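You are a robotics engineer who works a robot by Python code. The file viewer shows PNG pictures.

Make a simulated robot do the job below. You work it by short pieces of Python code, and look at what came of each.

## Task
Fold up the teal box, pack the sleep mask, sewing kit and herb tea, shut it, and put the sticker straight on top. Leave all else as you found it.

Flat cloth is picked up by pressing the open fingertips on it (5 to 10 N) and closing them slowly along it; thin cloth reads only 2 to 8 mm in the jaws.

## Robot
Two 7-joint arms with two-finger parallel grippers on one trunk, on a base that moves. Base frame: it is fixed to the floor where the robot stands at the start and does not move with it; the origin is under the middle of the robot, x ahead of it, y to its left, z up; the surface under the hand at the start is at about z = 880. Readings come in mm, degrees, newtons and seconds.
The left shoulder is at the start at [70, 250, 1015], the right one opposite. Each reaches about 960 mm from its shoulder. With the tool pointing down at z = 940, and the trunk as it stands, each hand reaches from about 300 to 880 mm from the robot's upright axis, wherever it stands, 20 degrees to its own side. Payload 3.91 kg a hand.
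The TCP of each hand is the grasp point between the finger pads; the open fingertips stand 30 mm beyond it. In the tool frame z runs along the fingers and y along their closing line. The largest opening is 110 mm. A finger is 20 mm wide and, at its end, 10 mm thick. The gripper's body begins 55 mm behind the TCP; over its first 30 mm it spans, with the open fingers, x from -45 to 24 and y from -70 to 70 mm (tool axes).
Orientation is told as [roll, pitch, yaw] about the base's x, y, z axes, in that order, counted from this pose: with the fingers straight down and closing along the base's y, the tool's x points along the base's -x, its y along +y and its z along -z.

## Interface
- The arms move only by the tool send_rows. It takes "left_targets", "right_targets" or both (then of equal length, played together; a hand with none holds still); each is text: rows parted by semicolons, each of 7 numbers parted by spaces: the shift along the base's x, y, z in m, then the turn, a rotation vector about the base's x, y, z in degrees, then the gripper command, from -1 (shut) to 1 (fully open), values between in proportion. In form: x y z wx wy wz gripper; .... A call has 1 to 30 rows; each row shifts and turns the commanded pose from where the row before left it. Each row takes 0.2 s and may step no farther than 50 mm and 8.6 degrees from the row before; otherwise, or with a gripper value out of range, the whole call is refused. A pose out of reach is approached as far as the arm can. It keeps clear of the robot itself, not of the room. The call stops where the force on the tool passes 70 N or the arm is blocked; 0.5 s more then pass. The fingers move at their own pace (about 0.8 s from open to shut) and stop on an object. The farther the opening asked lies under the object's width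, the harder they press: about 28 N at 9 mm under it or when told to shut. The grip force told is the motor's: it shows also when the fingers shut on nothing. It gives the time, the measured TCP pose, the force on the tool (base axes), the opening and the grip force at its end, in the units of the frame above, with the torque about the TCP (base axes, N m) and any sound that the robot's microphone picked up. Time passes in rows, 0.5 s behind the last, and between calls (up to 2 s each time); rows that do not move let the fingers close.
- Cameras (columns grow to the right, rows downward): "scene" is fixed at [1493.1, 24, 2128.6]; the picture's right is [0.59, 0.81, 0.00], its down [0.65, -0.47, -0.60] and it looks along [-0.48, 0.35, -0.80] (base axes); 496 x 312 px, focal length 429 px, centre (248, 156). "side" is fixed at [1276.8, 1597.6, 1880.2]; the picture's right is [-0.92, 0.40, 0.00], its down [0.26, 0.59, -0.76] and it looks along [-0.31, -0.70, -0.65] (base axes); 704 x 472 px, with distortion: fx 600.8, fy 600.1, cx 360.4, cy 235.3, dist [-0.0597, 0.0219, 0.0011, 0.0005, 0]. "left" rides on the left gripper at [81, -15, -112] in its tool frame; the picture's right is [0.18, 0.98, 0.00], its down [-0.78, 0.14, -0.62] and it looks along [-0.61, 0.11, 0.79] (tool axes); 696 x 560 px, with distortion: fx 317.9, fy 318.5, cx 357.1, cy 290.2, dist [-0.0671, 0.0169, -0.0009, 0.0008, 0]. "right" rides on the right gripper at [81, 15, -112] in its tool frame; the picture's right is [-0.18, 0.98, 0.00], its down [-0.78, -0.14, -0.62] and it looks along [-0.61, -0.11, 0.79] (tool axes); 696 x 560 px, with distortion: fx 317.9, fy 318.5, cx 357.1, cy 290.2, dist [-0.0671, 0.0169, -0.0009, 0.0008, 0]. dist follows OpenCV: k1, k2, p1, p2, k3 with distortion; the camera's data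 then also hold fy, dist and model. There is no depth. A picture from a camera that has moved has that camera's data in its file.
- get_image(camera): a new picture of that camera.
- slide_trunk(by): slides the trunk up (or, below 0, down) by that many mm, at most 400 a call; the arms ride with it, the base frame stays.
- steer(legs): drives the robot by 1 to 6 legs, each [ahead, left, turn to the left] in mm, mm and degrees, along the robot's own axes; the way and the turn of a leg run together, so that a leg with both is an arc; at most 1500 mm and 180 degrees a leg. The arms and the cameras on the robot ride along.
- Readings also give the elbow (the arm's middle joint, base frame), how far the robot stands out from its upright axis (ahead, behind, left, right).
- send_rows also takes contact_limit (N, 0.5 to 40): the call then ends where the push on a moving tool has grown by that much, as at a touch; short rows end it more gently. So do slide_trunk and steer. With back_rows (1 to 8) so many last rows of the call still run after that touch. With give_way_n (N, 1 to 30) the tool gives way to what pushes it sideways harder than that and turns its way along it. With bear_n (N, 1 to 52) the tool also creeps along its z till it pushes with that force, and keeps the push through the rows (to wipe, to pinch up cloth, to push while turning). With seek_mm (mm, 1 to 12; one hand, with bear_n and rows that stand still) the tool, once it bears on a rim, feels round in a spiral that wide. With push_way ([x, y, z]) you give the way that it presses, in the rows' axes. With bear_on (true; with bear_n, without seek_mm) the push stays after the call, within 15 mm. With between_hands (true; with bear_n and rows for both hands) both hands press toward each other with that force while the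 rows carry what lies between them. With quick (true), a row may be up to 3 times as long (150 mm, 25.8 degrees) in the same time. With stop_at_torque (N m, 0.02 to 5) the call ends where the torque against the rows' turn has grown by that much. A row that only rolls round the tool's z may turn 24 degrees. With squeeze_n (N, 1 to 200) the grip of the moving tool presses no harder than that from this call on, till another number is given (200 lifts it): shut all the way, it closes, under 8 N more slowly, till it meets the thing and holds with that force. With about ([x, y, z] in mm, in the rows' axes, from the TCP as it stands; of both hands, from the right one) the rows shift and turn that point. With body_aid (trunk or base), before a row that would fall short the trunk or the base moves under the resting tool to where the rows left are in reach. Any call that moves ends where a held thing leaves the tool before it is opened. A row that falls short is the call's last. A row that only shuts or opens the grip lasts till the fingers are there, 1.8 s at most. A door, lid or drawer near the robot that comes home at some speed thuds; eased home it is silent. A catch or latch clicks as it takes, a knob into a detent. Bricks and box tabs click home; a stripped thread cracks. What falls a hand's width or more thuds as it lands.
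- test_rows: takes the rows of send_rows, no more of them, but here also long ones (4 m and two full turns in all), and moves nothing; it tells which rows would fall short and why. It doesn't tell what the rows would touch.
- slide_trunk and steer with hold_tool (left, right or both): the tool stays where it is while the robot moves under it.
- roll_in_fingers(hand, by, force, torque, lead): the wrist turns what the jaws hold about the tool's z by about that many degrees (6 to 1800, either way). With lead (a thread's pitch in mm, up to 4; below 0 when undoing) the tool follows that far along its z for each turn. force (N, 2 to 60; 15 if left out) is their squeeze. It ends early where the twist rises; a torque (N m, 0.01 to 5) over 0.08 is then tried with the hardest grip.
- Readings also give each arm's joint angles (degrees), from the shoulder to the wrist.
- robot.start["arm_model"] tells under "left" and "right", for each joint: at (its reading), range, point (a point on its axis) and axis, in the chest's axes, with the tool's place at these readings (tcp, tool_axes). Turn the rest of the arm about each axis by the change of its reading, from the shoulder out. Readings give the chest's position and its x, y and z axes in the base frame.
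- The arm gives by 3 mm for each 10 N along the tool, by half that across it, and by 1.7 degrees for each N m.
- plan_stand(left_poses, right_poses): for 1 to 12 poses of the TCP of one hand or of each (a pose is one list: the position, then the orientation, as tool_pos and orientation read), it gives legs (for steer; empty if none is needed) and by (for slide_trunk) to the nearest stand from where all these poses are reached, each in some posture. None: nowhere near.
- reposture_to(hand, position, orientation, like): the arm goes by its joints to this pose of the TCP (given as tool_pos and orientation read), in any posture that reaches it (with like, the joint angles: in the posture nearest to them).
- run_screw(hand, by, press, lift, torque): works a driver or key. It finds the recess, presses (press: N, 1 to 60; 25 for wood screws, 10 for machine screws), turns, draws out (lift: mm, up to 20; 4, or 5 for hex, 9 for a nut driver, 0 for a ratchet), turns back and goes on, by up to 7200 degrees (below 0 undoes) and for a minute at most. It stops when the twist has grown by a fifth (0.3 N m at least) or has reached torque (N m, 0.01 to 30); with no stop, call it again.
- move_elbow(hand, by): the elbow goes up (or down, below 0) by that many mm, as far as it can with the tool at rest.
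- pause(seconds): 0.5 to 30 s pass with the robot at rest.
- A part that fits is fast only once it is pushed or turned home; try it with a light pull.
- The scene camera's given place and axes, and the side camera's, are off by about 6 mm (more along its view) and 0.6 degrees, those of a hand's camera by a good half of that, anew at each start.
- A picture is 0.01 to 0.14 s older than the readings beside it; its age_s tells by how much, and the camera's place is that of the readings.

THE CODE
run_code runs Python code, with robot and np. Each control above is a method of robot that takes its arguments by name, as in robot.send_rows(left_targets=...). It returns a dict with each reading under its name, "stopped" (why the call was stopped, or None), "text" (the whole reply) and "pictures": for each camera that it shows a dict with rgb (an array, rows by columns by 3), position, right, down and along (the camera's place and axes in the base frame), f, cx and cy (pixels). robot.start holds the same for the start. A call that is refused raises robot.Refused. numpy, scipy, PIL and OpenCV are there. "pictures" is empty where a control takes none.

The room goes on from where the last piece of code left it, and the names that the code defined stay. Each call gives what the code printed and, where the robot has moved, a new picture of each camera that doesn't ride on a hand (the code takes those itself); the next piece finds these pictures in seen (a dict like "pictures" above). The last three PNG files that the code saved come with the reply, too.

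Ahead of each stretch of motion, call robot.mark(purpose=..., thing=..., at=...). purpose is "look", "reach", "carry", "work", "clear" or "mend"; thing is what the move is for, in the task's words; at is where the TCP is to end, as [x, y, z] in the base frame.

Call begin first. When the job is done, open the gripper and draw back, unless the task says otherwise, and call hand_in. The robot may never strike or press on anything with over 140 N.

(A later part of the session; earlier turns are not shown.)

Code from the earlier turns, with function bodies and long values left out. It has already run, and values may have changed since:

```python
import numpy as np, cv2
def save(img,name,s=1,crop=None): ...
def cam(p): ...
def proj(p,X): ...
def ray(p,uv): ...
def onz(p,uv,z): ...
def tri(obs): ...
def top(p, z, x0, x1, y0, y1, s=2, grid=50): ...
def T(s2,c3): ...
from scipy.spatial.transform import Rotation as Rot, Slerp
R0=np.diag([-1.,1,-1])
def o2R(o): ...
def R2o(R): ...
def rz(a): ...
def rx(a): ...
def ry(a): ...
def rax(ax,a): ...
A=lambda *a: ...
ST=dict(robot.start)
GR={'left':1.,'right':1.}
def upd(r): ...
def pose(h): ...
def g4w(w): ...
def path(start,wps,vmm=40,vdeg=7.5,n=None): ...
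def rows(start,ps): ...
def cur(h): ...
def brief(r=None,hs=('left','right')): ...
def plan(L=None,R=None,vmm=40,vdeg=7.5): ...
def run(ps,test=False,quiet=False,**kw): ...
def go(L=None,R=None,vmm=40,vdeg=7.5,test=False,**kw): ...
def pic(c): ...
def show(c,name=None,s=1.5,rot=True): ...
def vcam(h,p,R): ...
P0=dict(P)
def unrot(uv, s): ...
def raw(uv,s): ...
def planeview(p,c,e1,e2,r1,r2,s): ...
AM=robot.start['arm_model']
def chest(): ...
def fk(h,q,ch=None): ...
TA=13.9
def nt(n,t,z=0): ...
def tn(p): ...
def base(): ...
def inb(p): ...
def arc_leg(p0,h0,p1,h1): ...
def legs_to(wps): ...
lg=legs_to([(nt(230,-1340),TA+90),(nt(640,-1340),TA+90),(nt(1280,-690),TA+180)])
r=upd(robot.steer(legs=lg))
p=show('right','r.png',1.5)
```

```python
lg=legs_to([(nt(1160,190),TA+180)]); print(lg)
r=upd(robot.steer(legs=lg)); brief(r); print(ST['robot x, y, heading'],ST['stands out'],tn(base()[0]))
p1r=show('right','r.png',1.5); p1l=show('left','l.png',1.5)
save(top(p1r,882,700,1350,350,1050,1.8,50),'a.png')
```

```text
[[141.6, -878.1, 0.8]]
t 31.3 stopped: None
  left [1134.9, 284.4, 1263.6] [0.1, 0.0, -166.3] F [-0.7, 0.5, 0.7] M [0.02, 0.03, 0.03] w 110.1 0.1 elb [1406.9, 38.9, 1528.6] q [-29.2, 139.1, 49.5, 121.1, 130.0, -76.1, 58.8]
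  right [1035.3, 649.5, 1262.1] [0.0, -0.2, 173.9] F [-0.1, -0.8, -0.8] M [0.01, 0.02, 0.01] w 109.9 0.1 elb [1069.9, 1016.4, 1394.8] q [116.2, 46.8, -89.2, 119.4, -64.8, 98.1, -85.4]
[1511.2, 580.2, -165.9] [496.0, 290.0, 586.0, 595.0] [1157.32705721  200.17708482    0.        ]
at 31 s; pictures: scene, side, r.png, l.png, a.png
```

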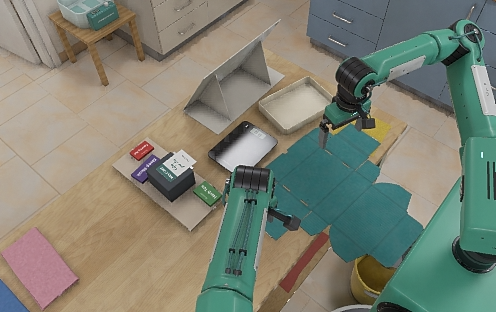

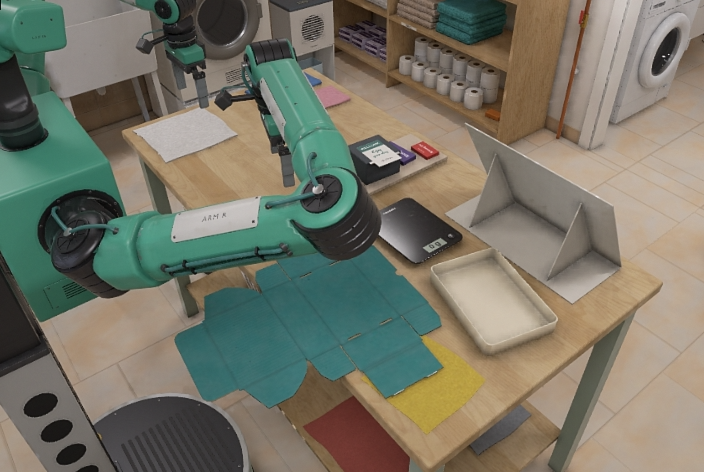

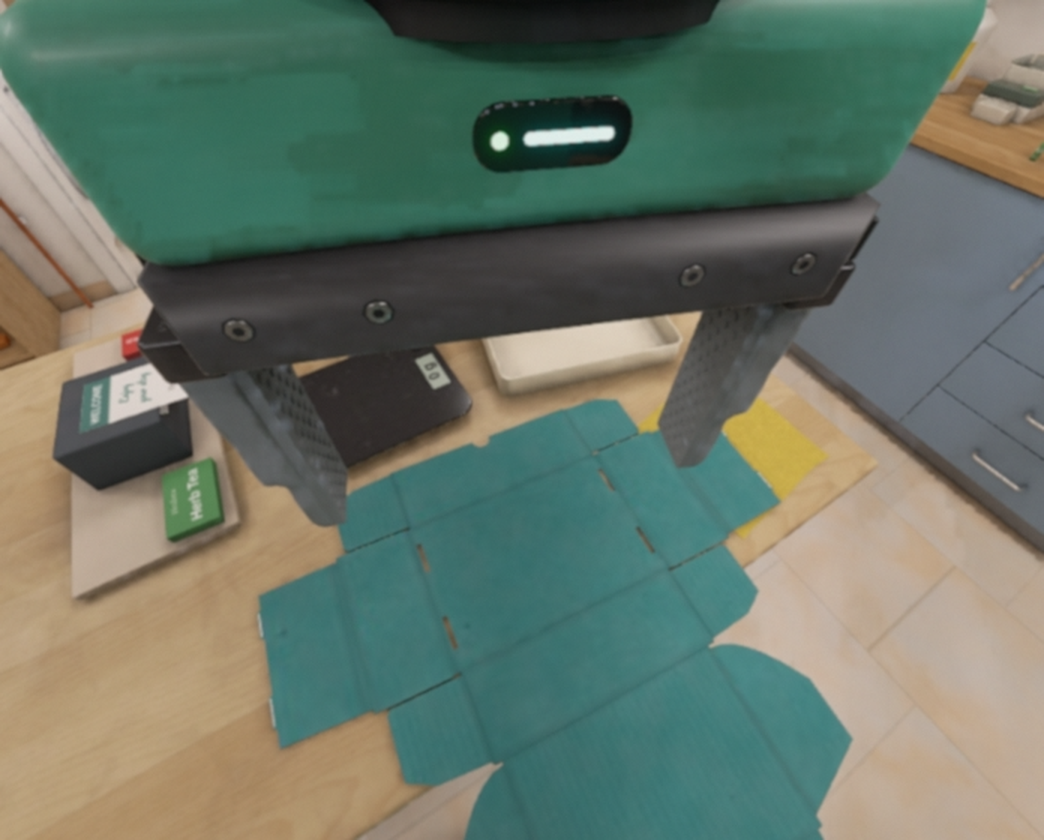

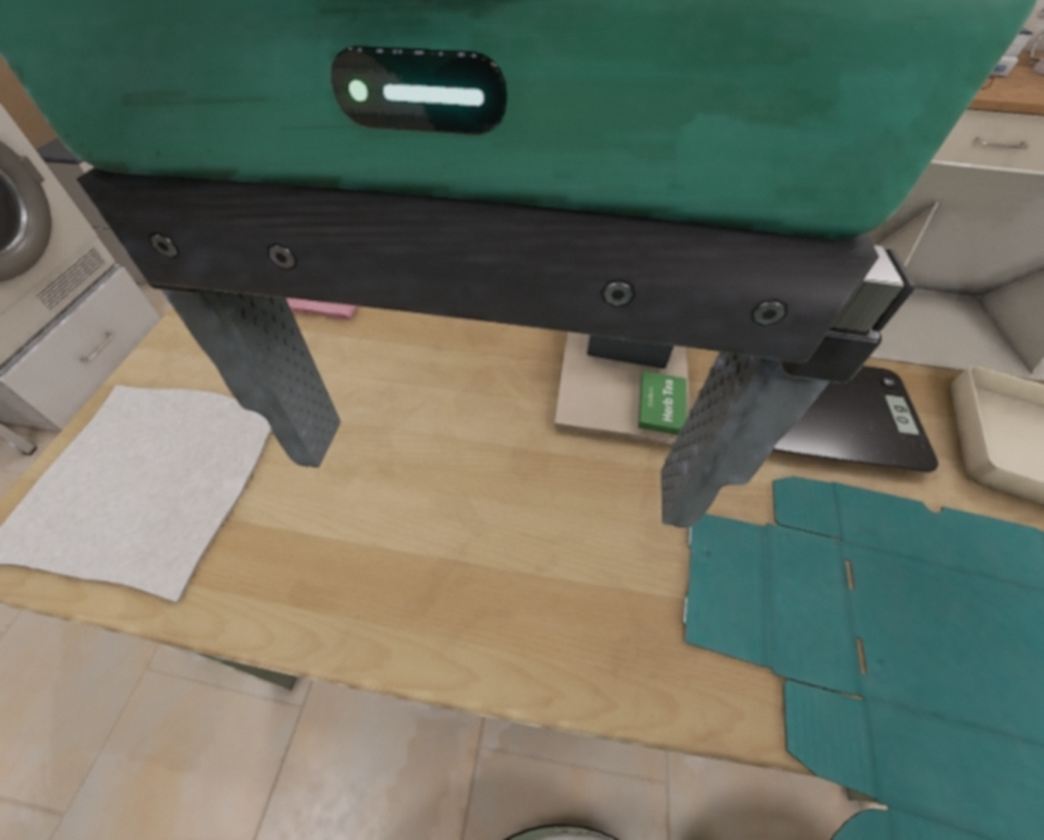

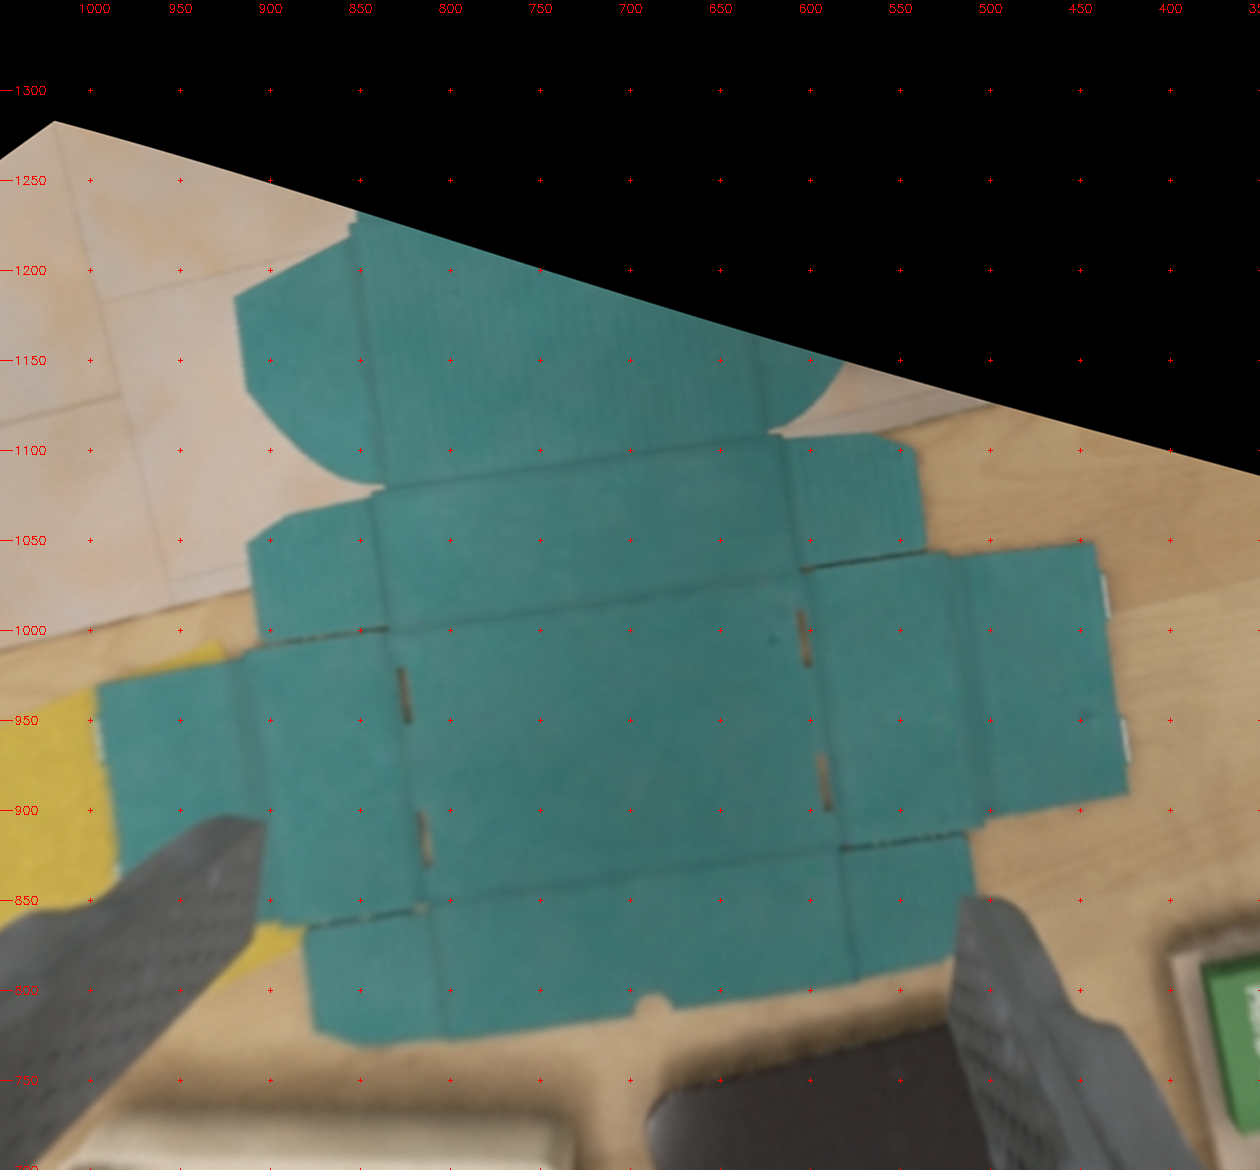

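```python
class Fr:
    def __init__(s,o,a): s.o=np.array(o,float); s.a=a; s.R=rz(a)
    def w(s,*p):
        p=np.array(p[0] if len(p)==1 else p,float); return s.o+p@s.R.T
    def b(s,p): return (np.array(p,float)-s.o)@s.R
def topb(p,B,z,f0,f1,l0,l1,s=3,grid=20):
    H=int((f1-f0)*s);W=int((l1-l0)*s)
    fs=f1-(np.arange(H)+.5)/s; ls=l1-(np.arange(W)+.5)/s
    X=B.w(np.stack(list(np.meshgrid(fs,ls,indexing='ij'))+[np.full((H,W),z)],-1))
    u=proj(p,X).astype(np.float32)
    im=cv2.remap(p['rgb'],u[...,0],u[...,1],cv2.INTER_CUBIC)
    if grid:
        for x in np.arange(np.ceil(f0/grid)*grid,f1,grid):
            r=int((f1-x)*s); cv2.putText(im,str(int(x)),(2,r+4),0,.4,(255,0,0),1)
            for y in np.arange(np.ceil(l0/grid)*grid,l1,grid):
                cv2.drawMarker(im,(int((l1-y)*s),r),(255,0,0),0,3,1)
        for y in np.arange(np.ceil(l0/grid)*grid,l1,grid):
            c=int((l1-y)*s); cv2.putText(im,str(int(y)),(c-12,12),0,.35,(255,0,0),1)
    return im
def enh(im,g=2.5):
    m=cv2.GaussianBlur(im.astype(np.float32),(0,0),25); return np.clip(m+(im-m)*g,0,255).astype(np.uint8)
B=Fr([938.5,708.5,880],188.0)
save(enh(topb(p1r,B,2,-300,170,-310,310,2.5),2),'a.png')
save(enh(topb(p1l,B,2,-200,170,-100,310,2.5),2),'b.png')
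save(enh(topb(P0['side'],Fr([928.5,709.5,880],188.),2,-400,170,-310,310,2),2),'c.png')
```

```text
at 31 s; pictures: a.png, b.png, c.png
```

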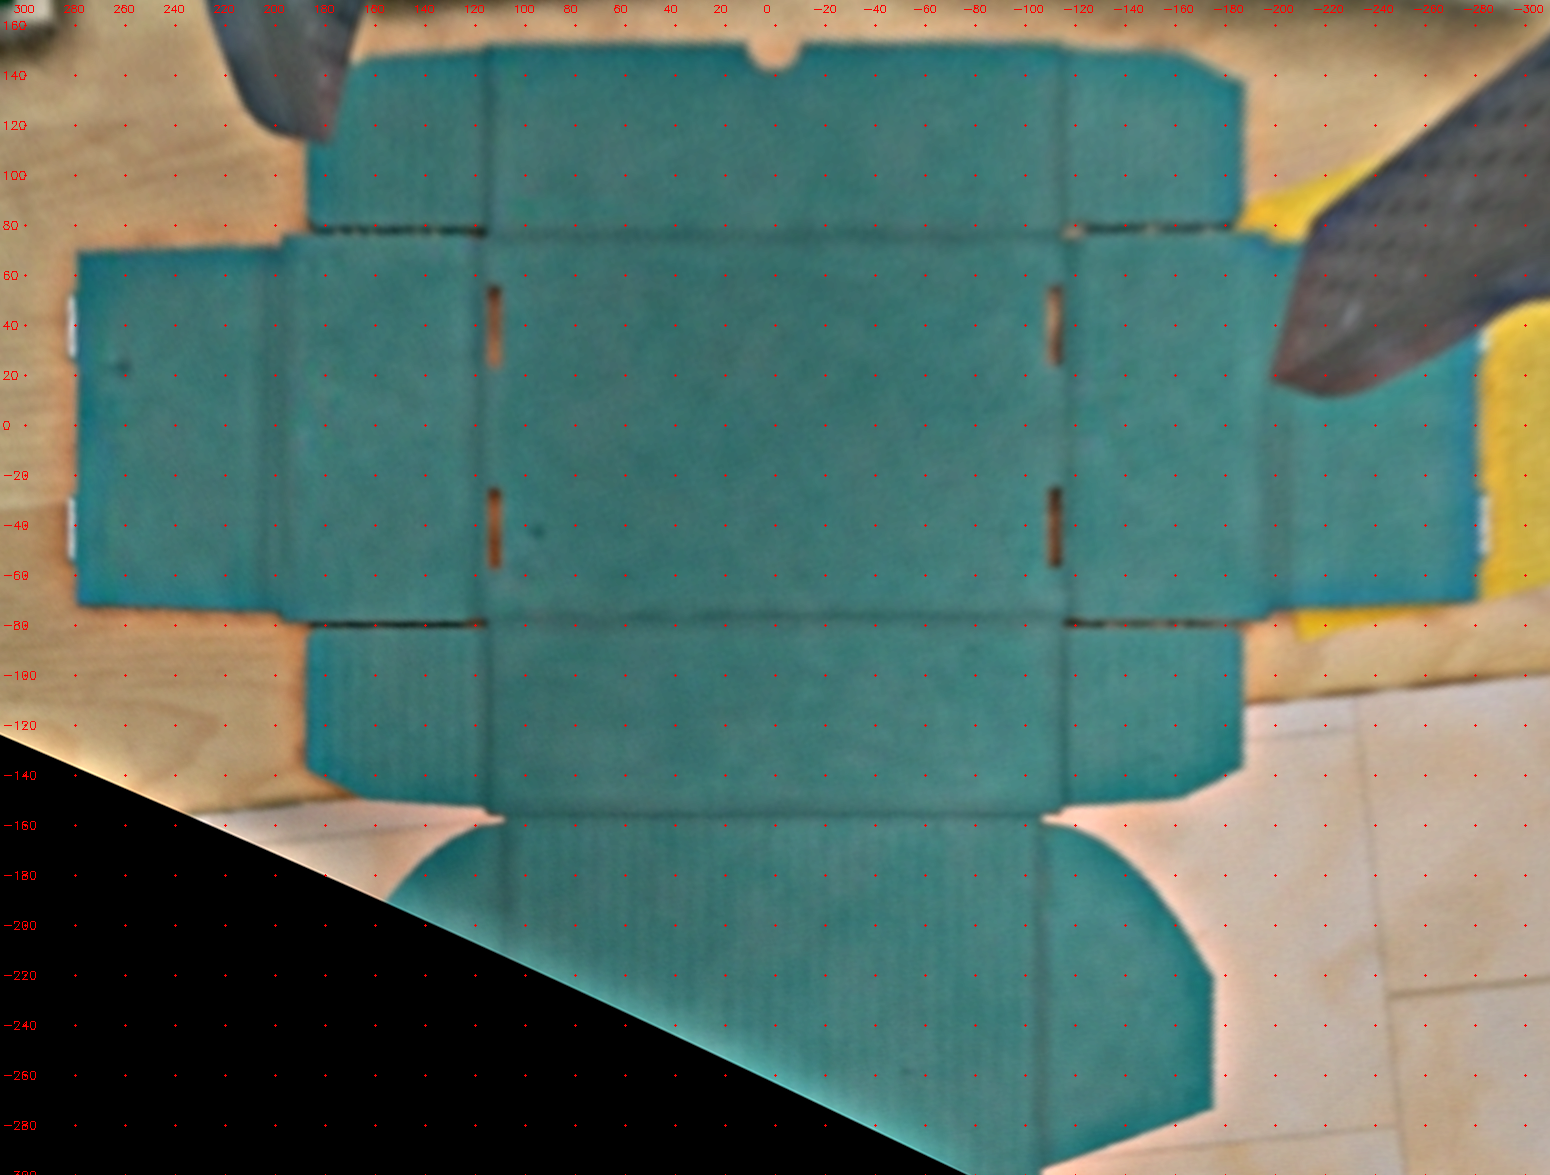

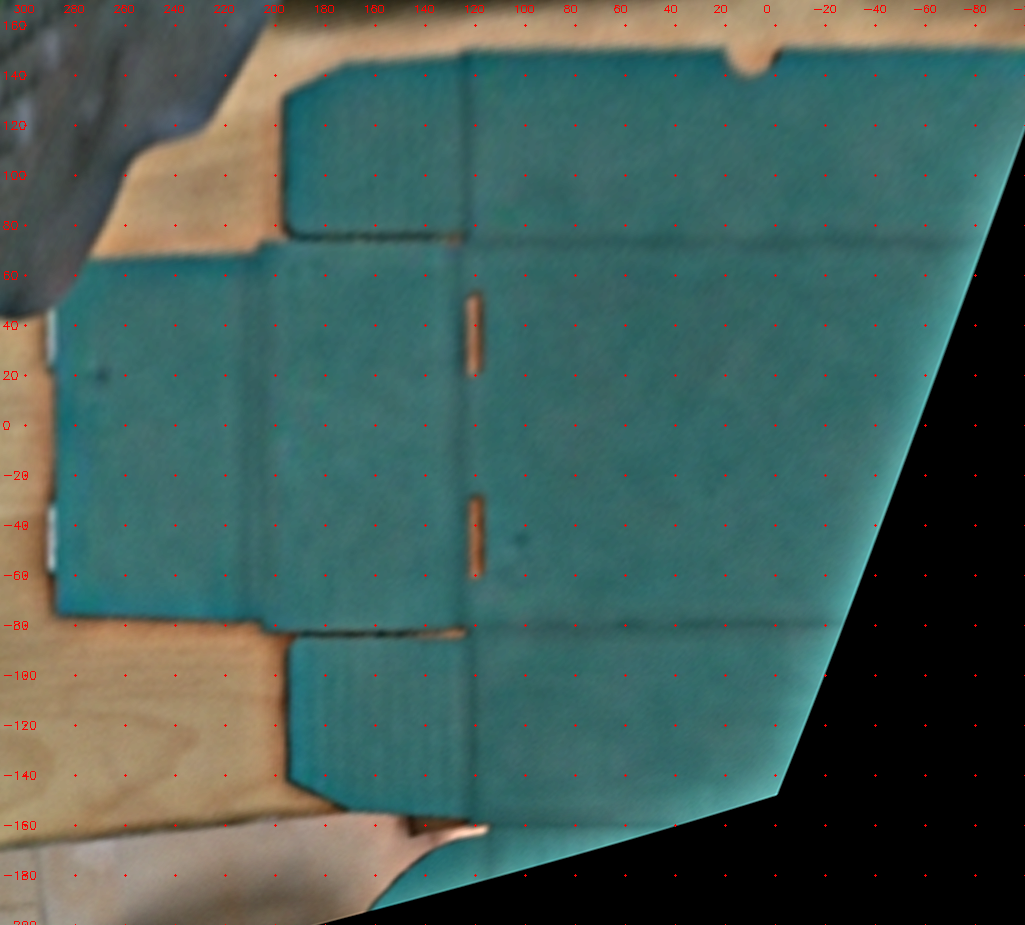

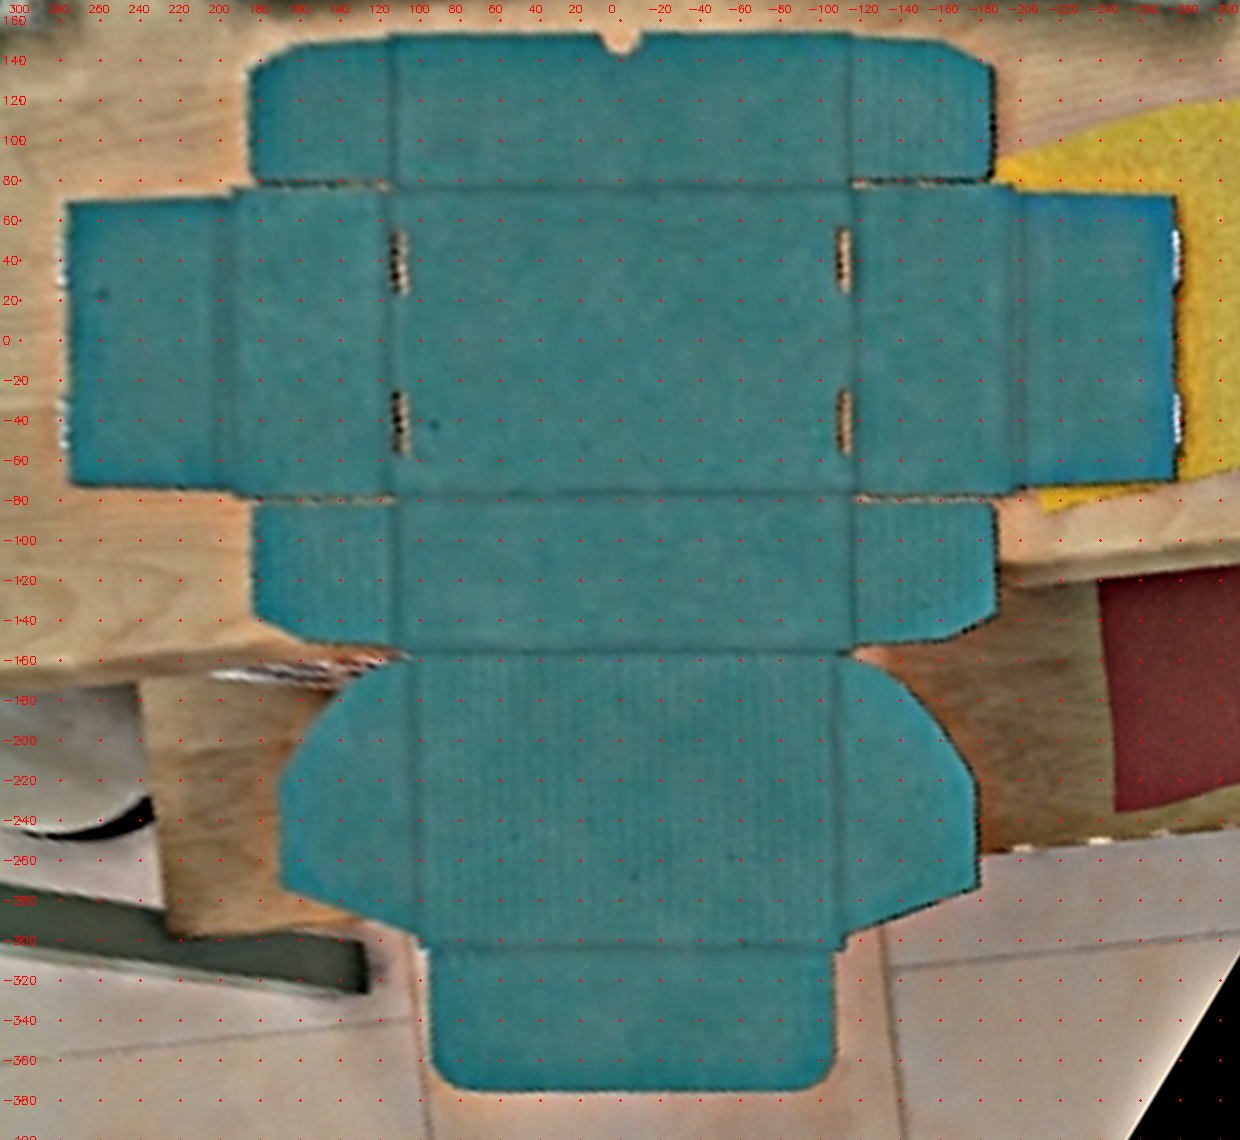

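```python
from scipy.optimize import least_squares
def U(v): v=np.array(v,float); return v/np.linalg.norm(v)
def tool(B,z,x):
    z=U(z); x=np.array(x,float); x=U(x-(x@z)*z); return B.R@np.array([x,np.cross(z,x),z]).T
def ik(h,p,R,q0,elb=None,we=.02):
    rg=np.array(AM[h]['range'])
    def f(q):
        a,Ra,pts,_=fk(h,q)
        e=[a-p,200*Rot.from_matrix(Ra@R.T).as_rotvec(),1e-3*(q-q0)]
        if elb is not None: e.append([we*(pts[3][2]-elb)])
        return np.concatenate(e)
    s=least_squares(f,np.clip(q0,rg[:,0]+1,rg[:,1]-1),bounds=(rg[:,0],rg[:,1]))
    return s.x,np.linalg.norm(s.fun[:6])
def sols(h,p,R,elb,n=40):
    rg=np.array(AM[h]['range']); out=[]; rs=np.random.RandomState(0)
    for i in range(n):
        q,e=ik(h,p,R,rs.uniform(rg[:,0],rg[:,1]),elb,.3)
        if e<1.5 and not any(np.abs(q-o).max()<15 for o in out): out.append(q)
    for q in out: print('  ',q.round(),'elbow',B2.b(fk(h,q)[2][3]).round(),'margin',np.minimum(q-rg[:,0],rg[:,1]-q).min().round())
    return out
# ---- box model (f ahead = to the front wall, l left), hinge lines at height ZH
ZH=1.0
def mir(P_): return [(f,-l) for f,l in P_][::-1]
ear=[(80,114.5),(80,184),(83,187),(138,187),(149,163),(151.5,114.5)]
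PAN={'base':(None,None,[(76,117.5),(76,-117.5),(-76,-117.5),(-76,117.5)]),
 'F':('base',((76,0),(0,-1)),[(76,114.5),(152.5,114.5),(152.5,11),(145,8),(142,0),(145,-8),(152.5,-11),(152.5,-114.5),(76,-114.5)]),
 'K':('base',((-76,0),(0,1)),[(-76,114.5),(-156,114.5),(-156,-114.5),(-76,-114.5)]),
 'lid':('K',((-156,0),(0,1)),[(-156,107),(-304,107),(-304,-107),(-156,-107)]),
 'T':('lid',((-304,0),(0,1)),[(-304,101),(-355,101),(-369,95),(-375,81),(-375,-81),(-369,-95),(-355,-101),(-304,-101)])}
dust=[(-160,107),(-161,120),(-170,137),(-190,156),(-220,175),(-273,175),(-298,107)]
for s_,sg in(('L',1),('R',-1)):
    m=lambda P_:[(f,l*sg) for f,l in P_]
    PAN['eF'+s_]=('F',((0,114.5*sg),(sg,0)),m(ear))
    PAN['eK'+s_]=('K',((0,114.5*sg),(sg,0)),m([(-f,l) for f,l in ear]))
    PAN['O'+s_]=('base',((0,117.5*sg),(sg,0)),m([(77,117.5),(77,196),(-77,196),(-77,117.5)]))
    PAN['S'+s_]=('O'+s_,((0,196*sg),(sg,0)),m([(73,196),(73,203),(-73,203),(-73,196)]))
    PAN['I'+s_]=('S'+s_,((0,203*sg),(sg,0)),m([(73,203),(70.5,279),(53,279),(52,283),(28,283),(27,279),(-27,279),(-28,283),(-52,283),(-53,279),(-70.5,279),(-73,203)]))
    PAN['D'+s_]=('lid',((0,107*sg),(sg,0)),m(dust))
def ptf(name,ang):
    par,h,_=PAN[name]
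    if par is None: return np.eye(3),np.zeros(3)
    Rp,tp=ptf(par,ang); c=A(*h[0],ZH); Ri=rax(A(*h[1],0),ang.get(name,0))
    return Rp@Ri,tp+Rp@(c-Ri@c)
def ppt(name,ang,f,l,z=ZH): R_,t_=ptf(name,ang); return R_@A(f,l,z)+t_
def polys(ang):
    o={}
    for k,(par,h,pl_) in PAN.items():
        R_,t_=ptf(k,ang); o[k]=np.c_[np.array(pl_,float),np.full(len(pl_),ZH)]@R_.T+t_
    return o
def overlay(p,B,ang,s=1.5,rot=None,extra=(),only=None):
    im=cv2.resize(p['rgb'],None,fx=s,fy=s,interpolation=cv2.INTER_CUBIC)
    L=[(v,(255,255,0),True) for k,v in polys(ang).items() if only is None or k in only]+[(v,(255,0,255),False) for v in extra]
    for v,col,cl in L:
        v=np.array(v); v=np.r_[v,v[:1]] if cl else v
        d=np.concatenate([np.linspace(a,b,8) for a,b in zip(v,v[1:])]); u=proj(p,B.w(d))
        for a,b in zip(u,u[1:]):
            if a[0]>-900 and b[0]>-900: cv2.line(im,tuple((((a+.5)*s-.5)*16).astype(int).tolist()),tuple((((b+.5)*s-.5)*16).astype(int).tolist()),col,1,cv2.LINE_AA,4)
    if rot is None: rot=p['f']<400
    return np.ascontiguousarray(im[::-1,::-1]) if rot else im
B2=Fr(nt(660,200,880),TA+180)
def sd(a): return np.sin(np.radians(a))
def cd(a): return np.cos(np.radians(a))
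RH=lambda B,t=15: tool(B,(0,sd(t),-cd(t)),(0,-1,0))
LH=lambda B,t=0: tool(B,(0,-sd(t),-cd(t)),(0,1,0))
print('right at blank');sols('right',B.w(0,-50,100),RH(B),1300,20)
print('right final');sols('right',B2.w(0,-50,30),RH(B2),1300,20)
print('left front wall');sols('left',B2.w(100,40,30),LH(B2),1300,20)
save(overlay(p1r,B,{}),'a.png')
```

```text
right at blank
   [ 103.   62. -123.  111.  -81.   57.  138.] elbow [-231. -600.  420.] margin 24.0
   [ 103.   62. -123.  111.   99.  -57.  -42.] elbow [-231. -600.  420.] margin 24.0
right final
   [  97.   24. -126.  108.  -91.   41.  171.] elbow [ -58. -401.  420.] margin 1.0
   [  97.   24. -126.  108.   89.  -41.   -9.] elbow [ -58. -401.  420.] margin 21.0
left front wall
   [  97.   13. -126.   86.  -79.   57.  158.] elbow [-37. 321. 420.] margin 14.0
   [  97.   13. -126.   86.  101.  -57.  -22.] elbow [-37. 321. 420.] margin 21.0
at 31 s; pictures: a.png
```

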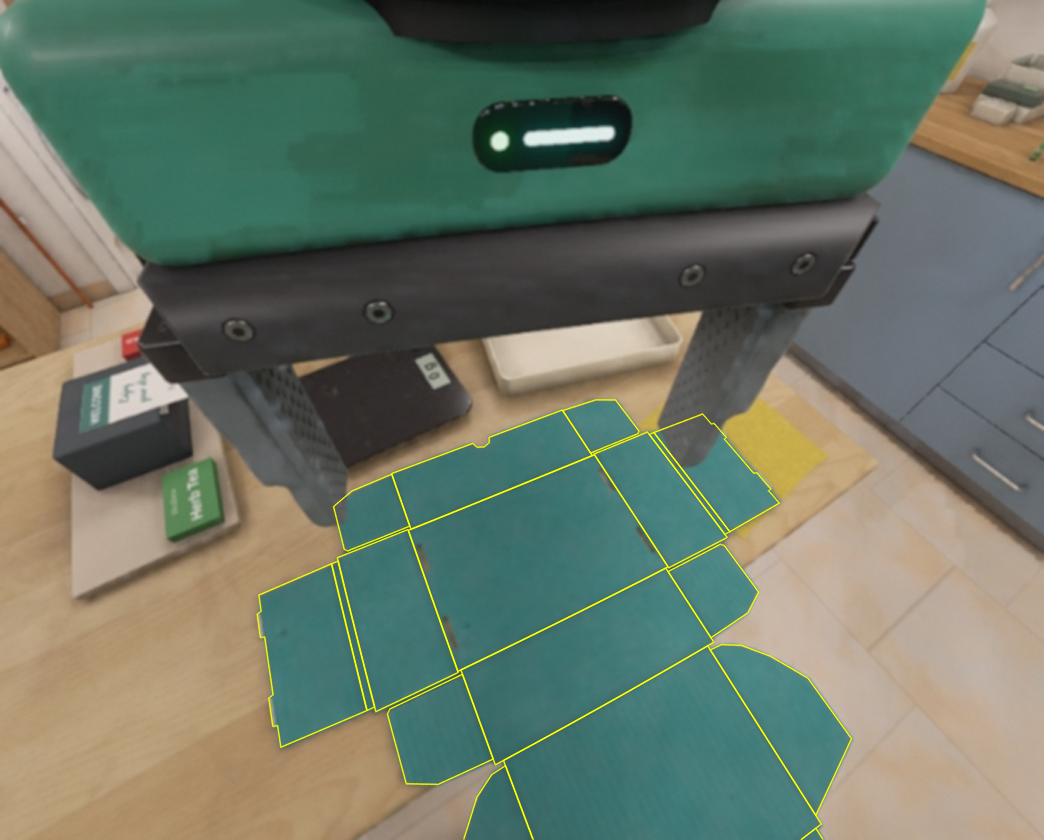

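```python
CAL=[]  # (hand, picture, tool pos, tool R, tag)
def grab(h,tag):
    p=pic(h); CAL.append((h,p,*pose(h),tag)); return p
CAL+= [('right',p1r,*pose('right'),'flat0'),('left',p1l,*pose('left'),'flat0')]
def tcp_for(B,pt,R,off): return B.w(pt)-R@np.array(off,float)
def repo(h,p,R,like):
    r=upd(robot.reposture_to(hand=h,position=[float(x) for x in p],orientation=[float(x) for x in R2o(R)],like=[float(x) for x in like])); brief(r); return r
Rh=RH(B); ph=tcp_for(B,(-3,-50,110),Rh,(10,0,30))
q,e=ik('right',ph,Rh,A(103,62,-123,111,99,-57,-42),1280,.3); print(q.round(),e)
robot.mark(purpose='reach',thing='teal box base',at=list(tcp_for(B,(-3,-50,2),Rh,(10,0,30))))
try: repo('right',ph,Rh,q)
except robot.Refused as ex: print(ex)
p=grab('right','flat0'); save(overlay(p,B,{}),'r.png')
```

```text
[  97.   66. -108.  113.   98.  -67.  -40.] 6.0164067120599e-06
t 36.2 stopped: None
  left [1135.1, 286.3, 1262.2] [0.2, 0.0, -166.3] F [0.3, 0.5, 0.1] M [0.0, -0.02, -0.01] w 110.1 0.1 elb [1406.9, 38.9, 1528.6] q [-29.2, 139.1, 49.5, 121.1, 130.0, -76.1, 58.8]
  right [935.2, 757.9, 1021.0] [-0.1, -14.9, -82.0] F [0.2, 1.0, -0.6] M [0.0, -0.02, 0.01] w 109.9 0.0 elb [1123.9, 1116.8, 1268.5] q [93.9, 66.4, -103.9, 113.6, 96.5, -68.0, -39.4]
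at 36 s; pictures: scene, side, r.png
```

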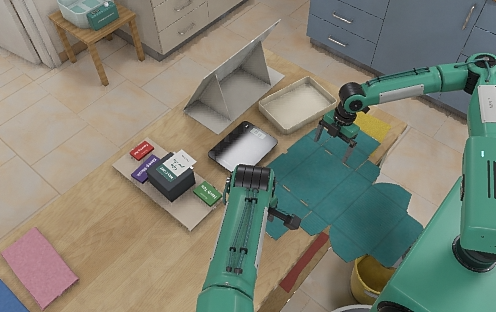

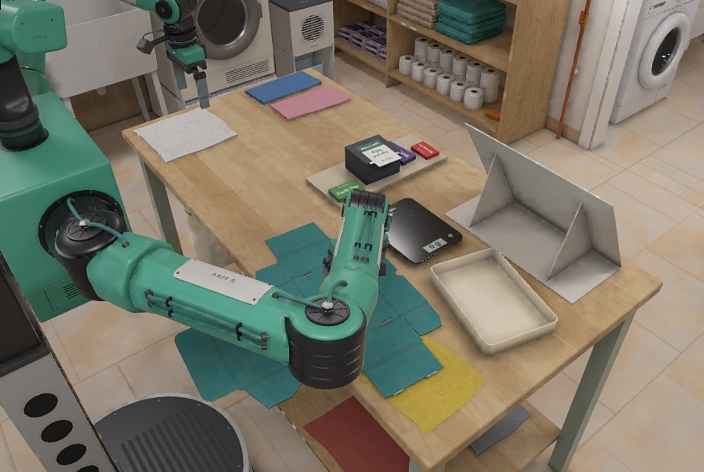

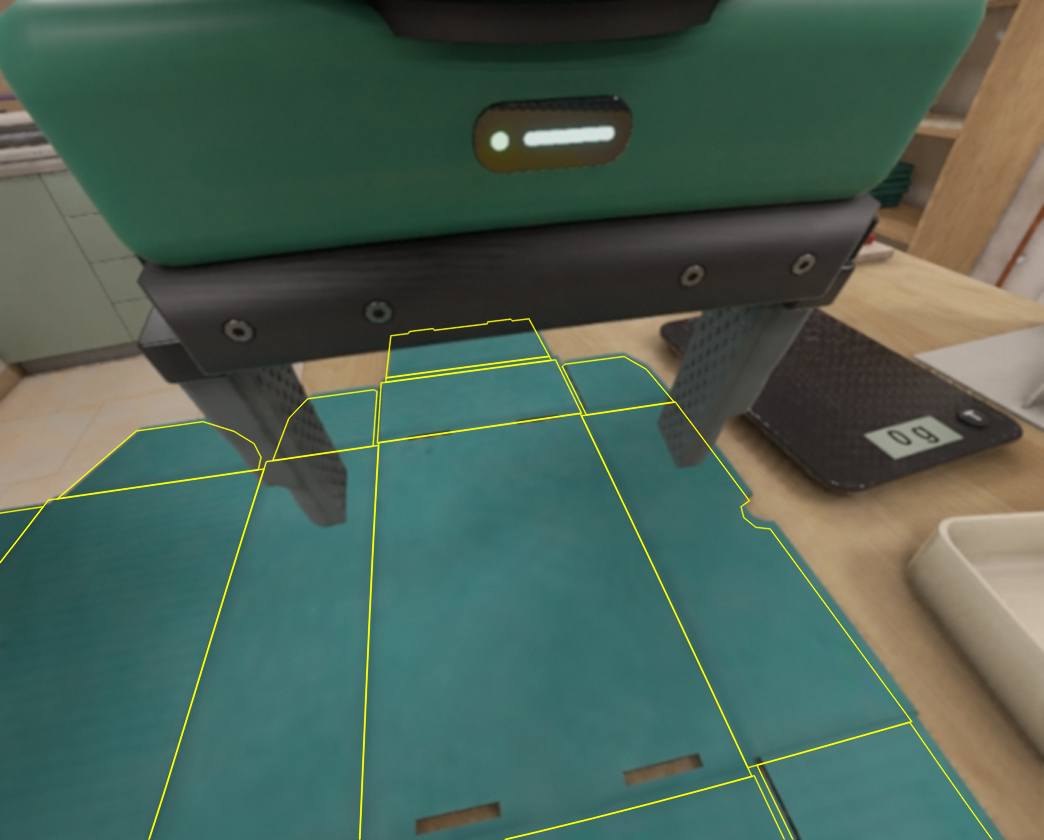

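```python
go(R=[(tcp_for(B,(-1,-50,16),Rh,(10,0,30)),Rh,g4w(50))],vmm=25)
r=go(R=[(tcp_for(B,(-1,-50,-8),Rh,(10,0,30)),Rh)],vmm=2.5,contact_limit=3)
def tip(h,off=(10,0,30)): p,R=pose(h); return p+R@np.array(off,float)
print(B.b(tip('right')))
r=upd(robot.pause(seconds=.5)); brief(r); print(B.b(tip('right')))
p=grab('right','flat0'); save(overlay(p,B,{}),'r.png')
```

```text
t 37.5 stopped: None
  left [1135.2, 286.3, 1262.2] [0.2, 0.0, -166.3] F [-1.6, 0.5, 0.4] M [0.01, 0.0, 0.03] w 110.1 0.1 elb [1406.9, 38.9, 1528.6] q [-29.2, 139.1, 49.5, 121.1, 130.0, -76.1, 58.8]
  right [932.4, 756.2, 928.0] [0.2, -15.0, -82.0] F [0.3, -0.4, -0.4] M [-0.02, 0.02, 0.01] w 49.6 0.1 elb [1112.5, 1102.6, 1238.4] q [84.1, 63.3, -106.0, 108.9, 90.6, -59.0, -41.0]
  > right joints allow a turn about the tool's z of: [210.0, -130.0]
t 39.5 stopped: stopped in row 8 (right hand): the force on the tool changed by as much as was asked; the commanded pose now lies on the row's line, as far along as the tool got
  left [1135.0, 286.2, 1262.1] [0.2, 0.0, -166.3] F [0.3, 0.1, -0.5] M [0.0, 0.0, 0.02] w 110.1 0.1 elb [1406.9, 38.9, 1528.6] q [-29.2, 139.1, 49.6, 121.0, 130.1, -76.2, 58.8]
  right [931.7, 755.6, 914.1] [0.2, -15.0, -82.0] F [0.5, -0.7, 0.5] M [0.0, 0.0, 0.0] w 49.6 0.1 elb [1107.1, 1098.2, 1239.1] q [83.9, 62.7, -107.8, 108.1, 90.1, -57.1, -41.1]
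  > right joints allow a turn about the tool's z of: [210.0, -130.0]
  > stopped in row 8 (right hand): the force on the tool changed by as much as was asked; the commanded pose now lies on the row's line, as far along as the tool got
[  0.07405027 -49.48273734   2.5342113 ]
t 40.0 stopped: None
  left [1135.1, 286.3, 1262.2] [0.2, 0.0, -166.3] F [-0.1, 0.1, 0.3] M [-0.01, 0.01, 0.01] w 110.1 0.1 elb [1406.9, 38.9, 1528.6] q [-29.2, 139.1, 49.6, 121.0, 130.1, -76.2, 58.8]
  right [931.6, 755.5, 914.0] [0.2, -15.0, -82.0] F [0.2, 0.0, 0.2] M [-0.01, 0.01, -0.01] w 49.6 0.1 elb [1107.1, 1098.2, 1239.1] q [83.9, 62.6, -107.8, 108.1, 90.1, -57.1, -41.1]
[  0.18699439 -49.39762784   2.4342113 ]
at 40 s; pictures: scene, side, r.png
```

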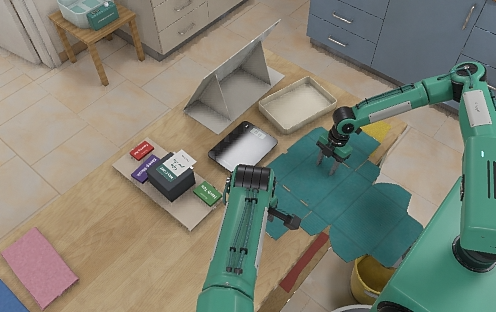

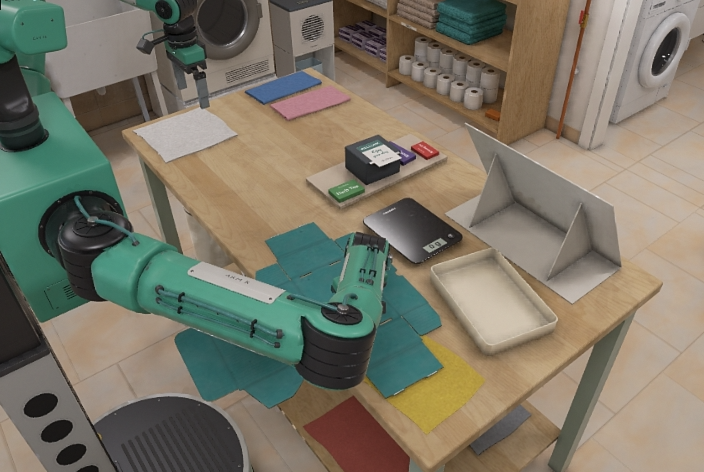

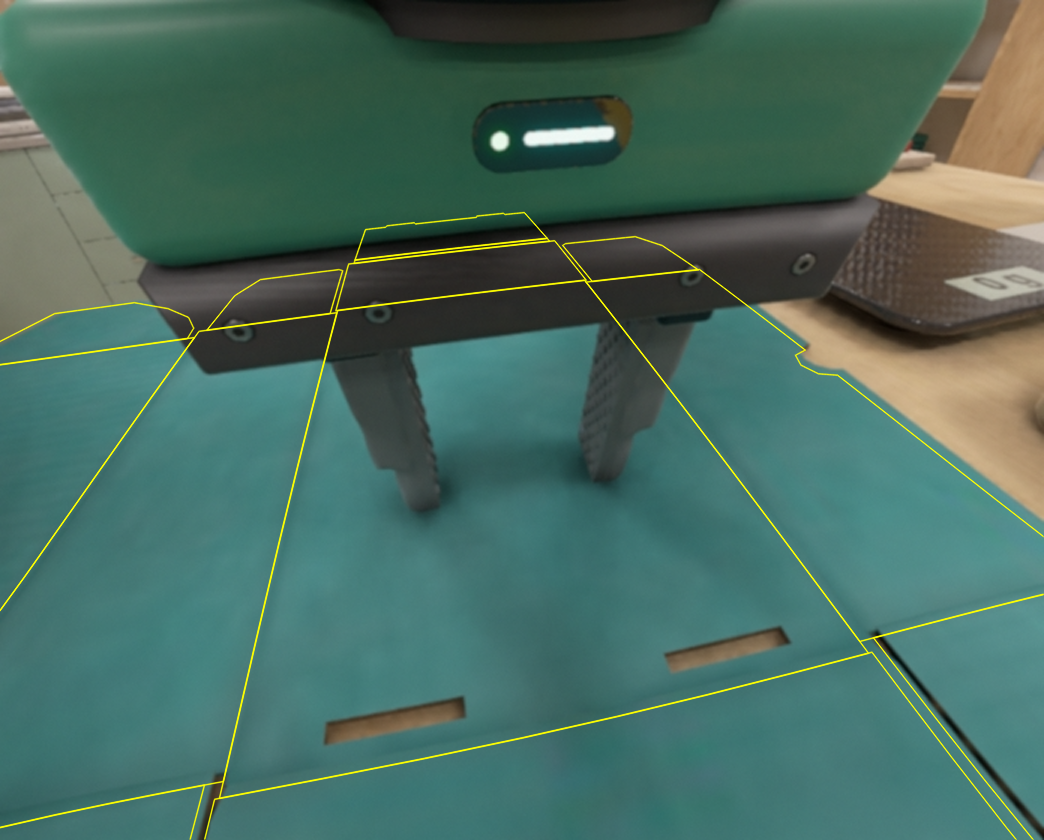

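```python
def carry_poses(h,Ba,Bb,fr):
    p,R=pose(h); pb=Ba.b(p); Rb=Ba.R.T@R; out=[]
    for u in fr:
        Bu=Fr(Ba.o+(Bb.o-Ba.o)*u,Ba.a+(Bb.a-Ba.a)*u); out.append((Bu.w(pb),Bu.R@Rb,GR[h]))
    return out,Bu
robot.mark(purpose='carry',thing='teal box blank',at=list(B2.w(B.b(pose('right')[0]))))
ps,Bm=carry_poses('right',B,B2,[0,0,0,.02,.06,.12,.18,.24])
run({'right':ps},bear_n=6,push_way=[0,0,-1],bear_on=True)
p=pic('right'); save(overlay(p,Bm,{}),'r.png')
save(np.hstack([top(P0['side'],880,700,1100,750,1200,1.5),top(pic('side'),880,700,1100,750,1200,1.5)]),'a.png')
```

```text
t 42.1 stopped: None
  left [1135.4, 285.9, 1262.2] [0.2, 0.0, -166.3] F [0.2, -0.4, 0.1] M [-0.02, -0.02, -0.02] w 110.1 0.1 elb [1406.9, 38.9, 1528.6] q [-29.2, 139.1, 49.6, 121.0, 130.0, -76.2, 58.8]
  right [952.0, 694.3, 914.8] [0.0, -15.1, -80.6] F [-1.2, 1.6, 5.2] M [0.06, 0.01, 0.01] w 49.5 0.0 elb [1079.6, 1063.7, 1225.5] q [82.7, 56.5, -106.7, 110.7, 86.0, -57.2, -32.4]
  > right joints allow a turn about the tool's z of: [200.0, -140.0]
at 42 s; pictures: scene, side, r.png, a.png
```

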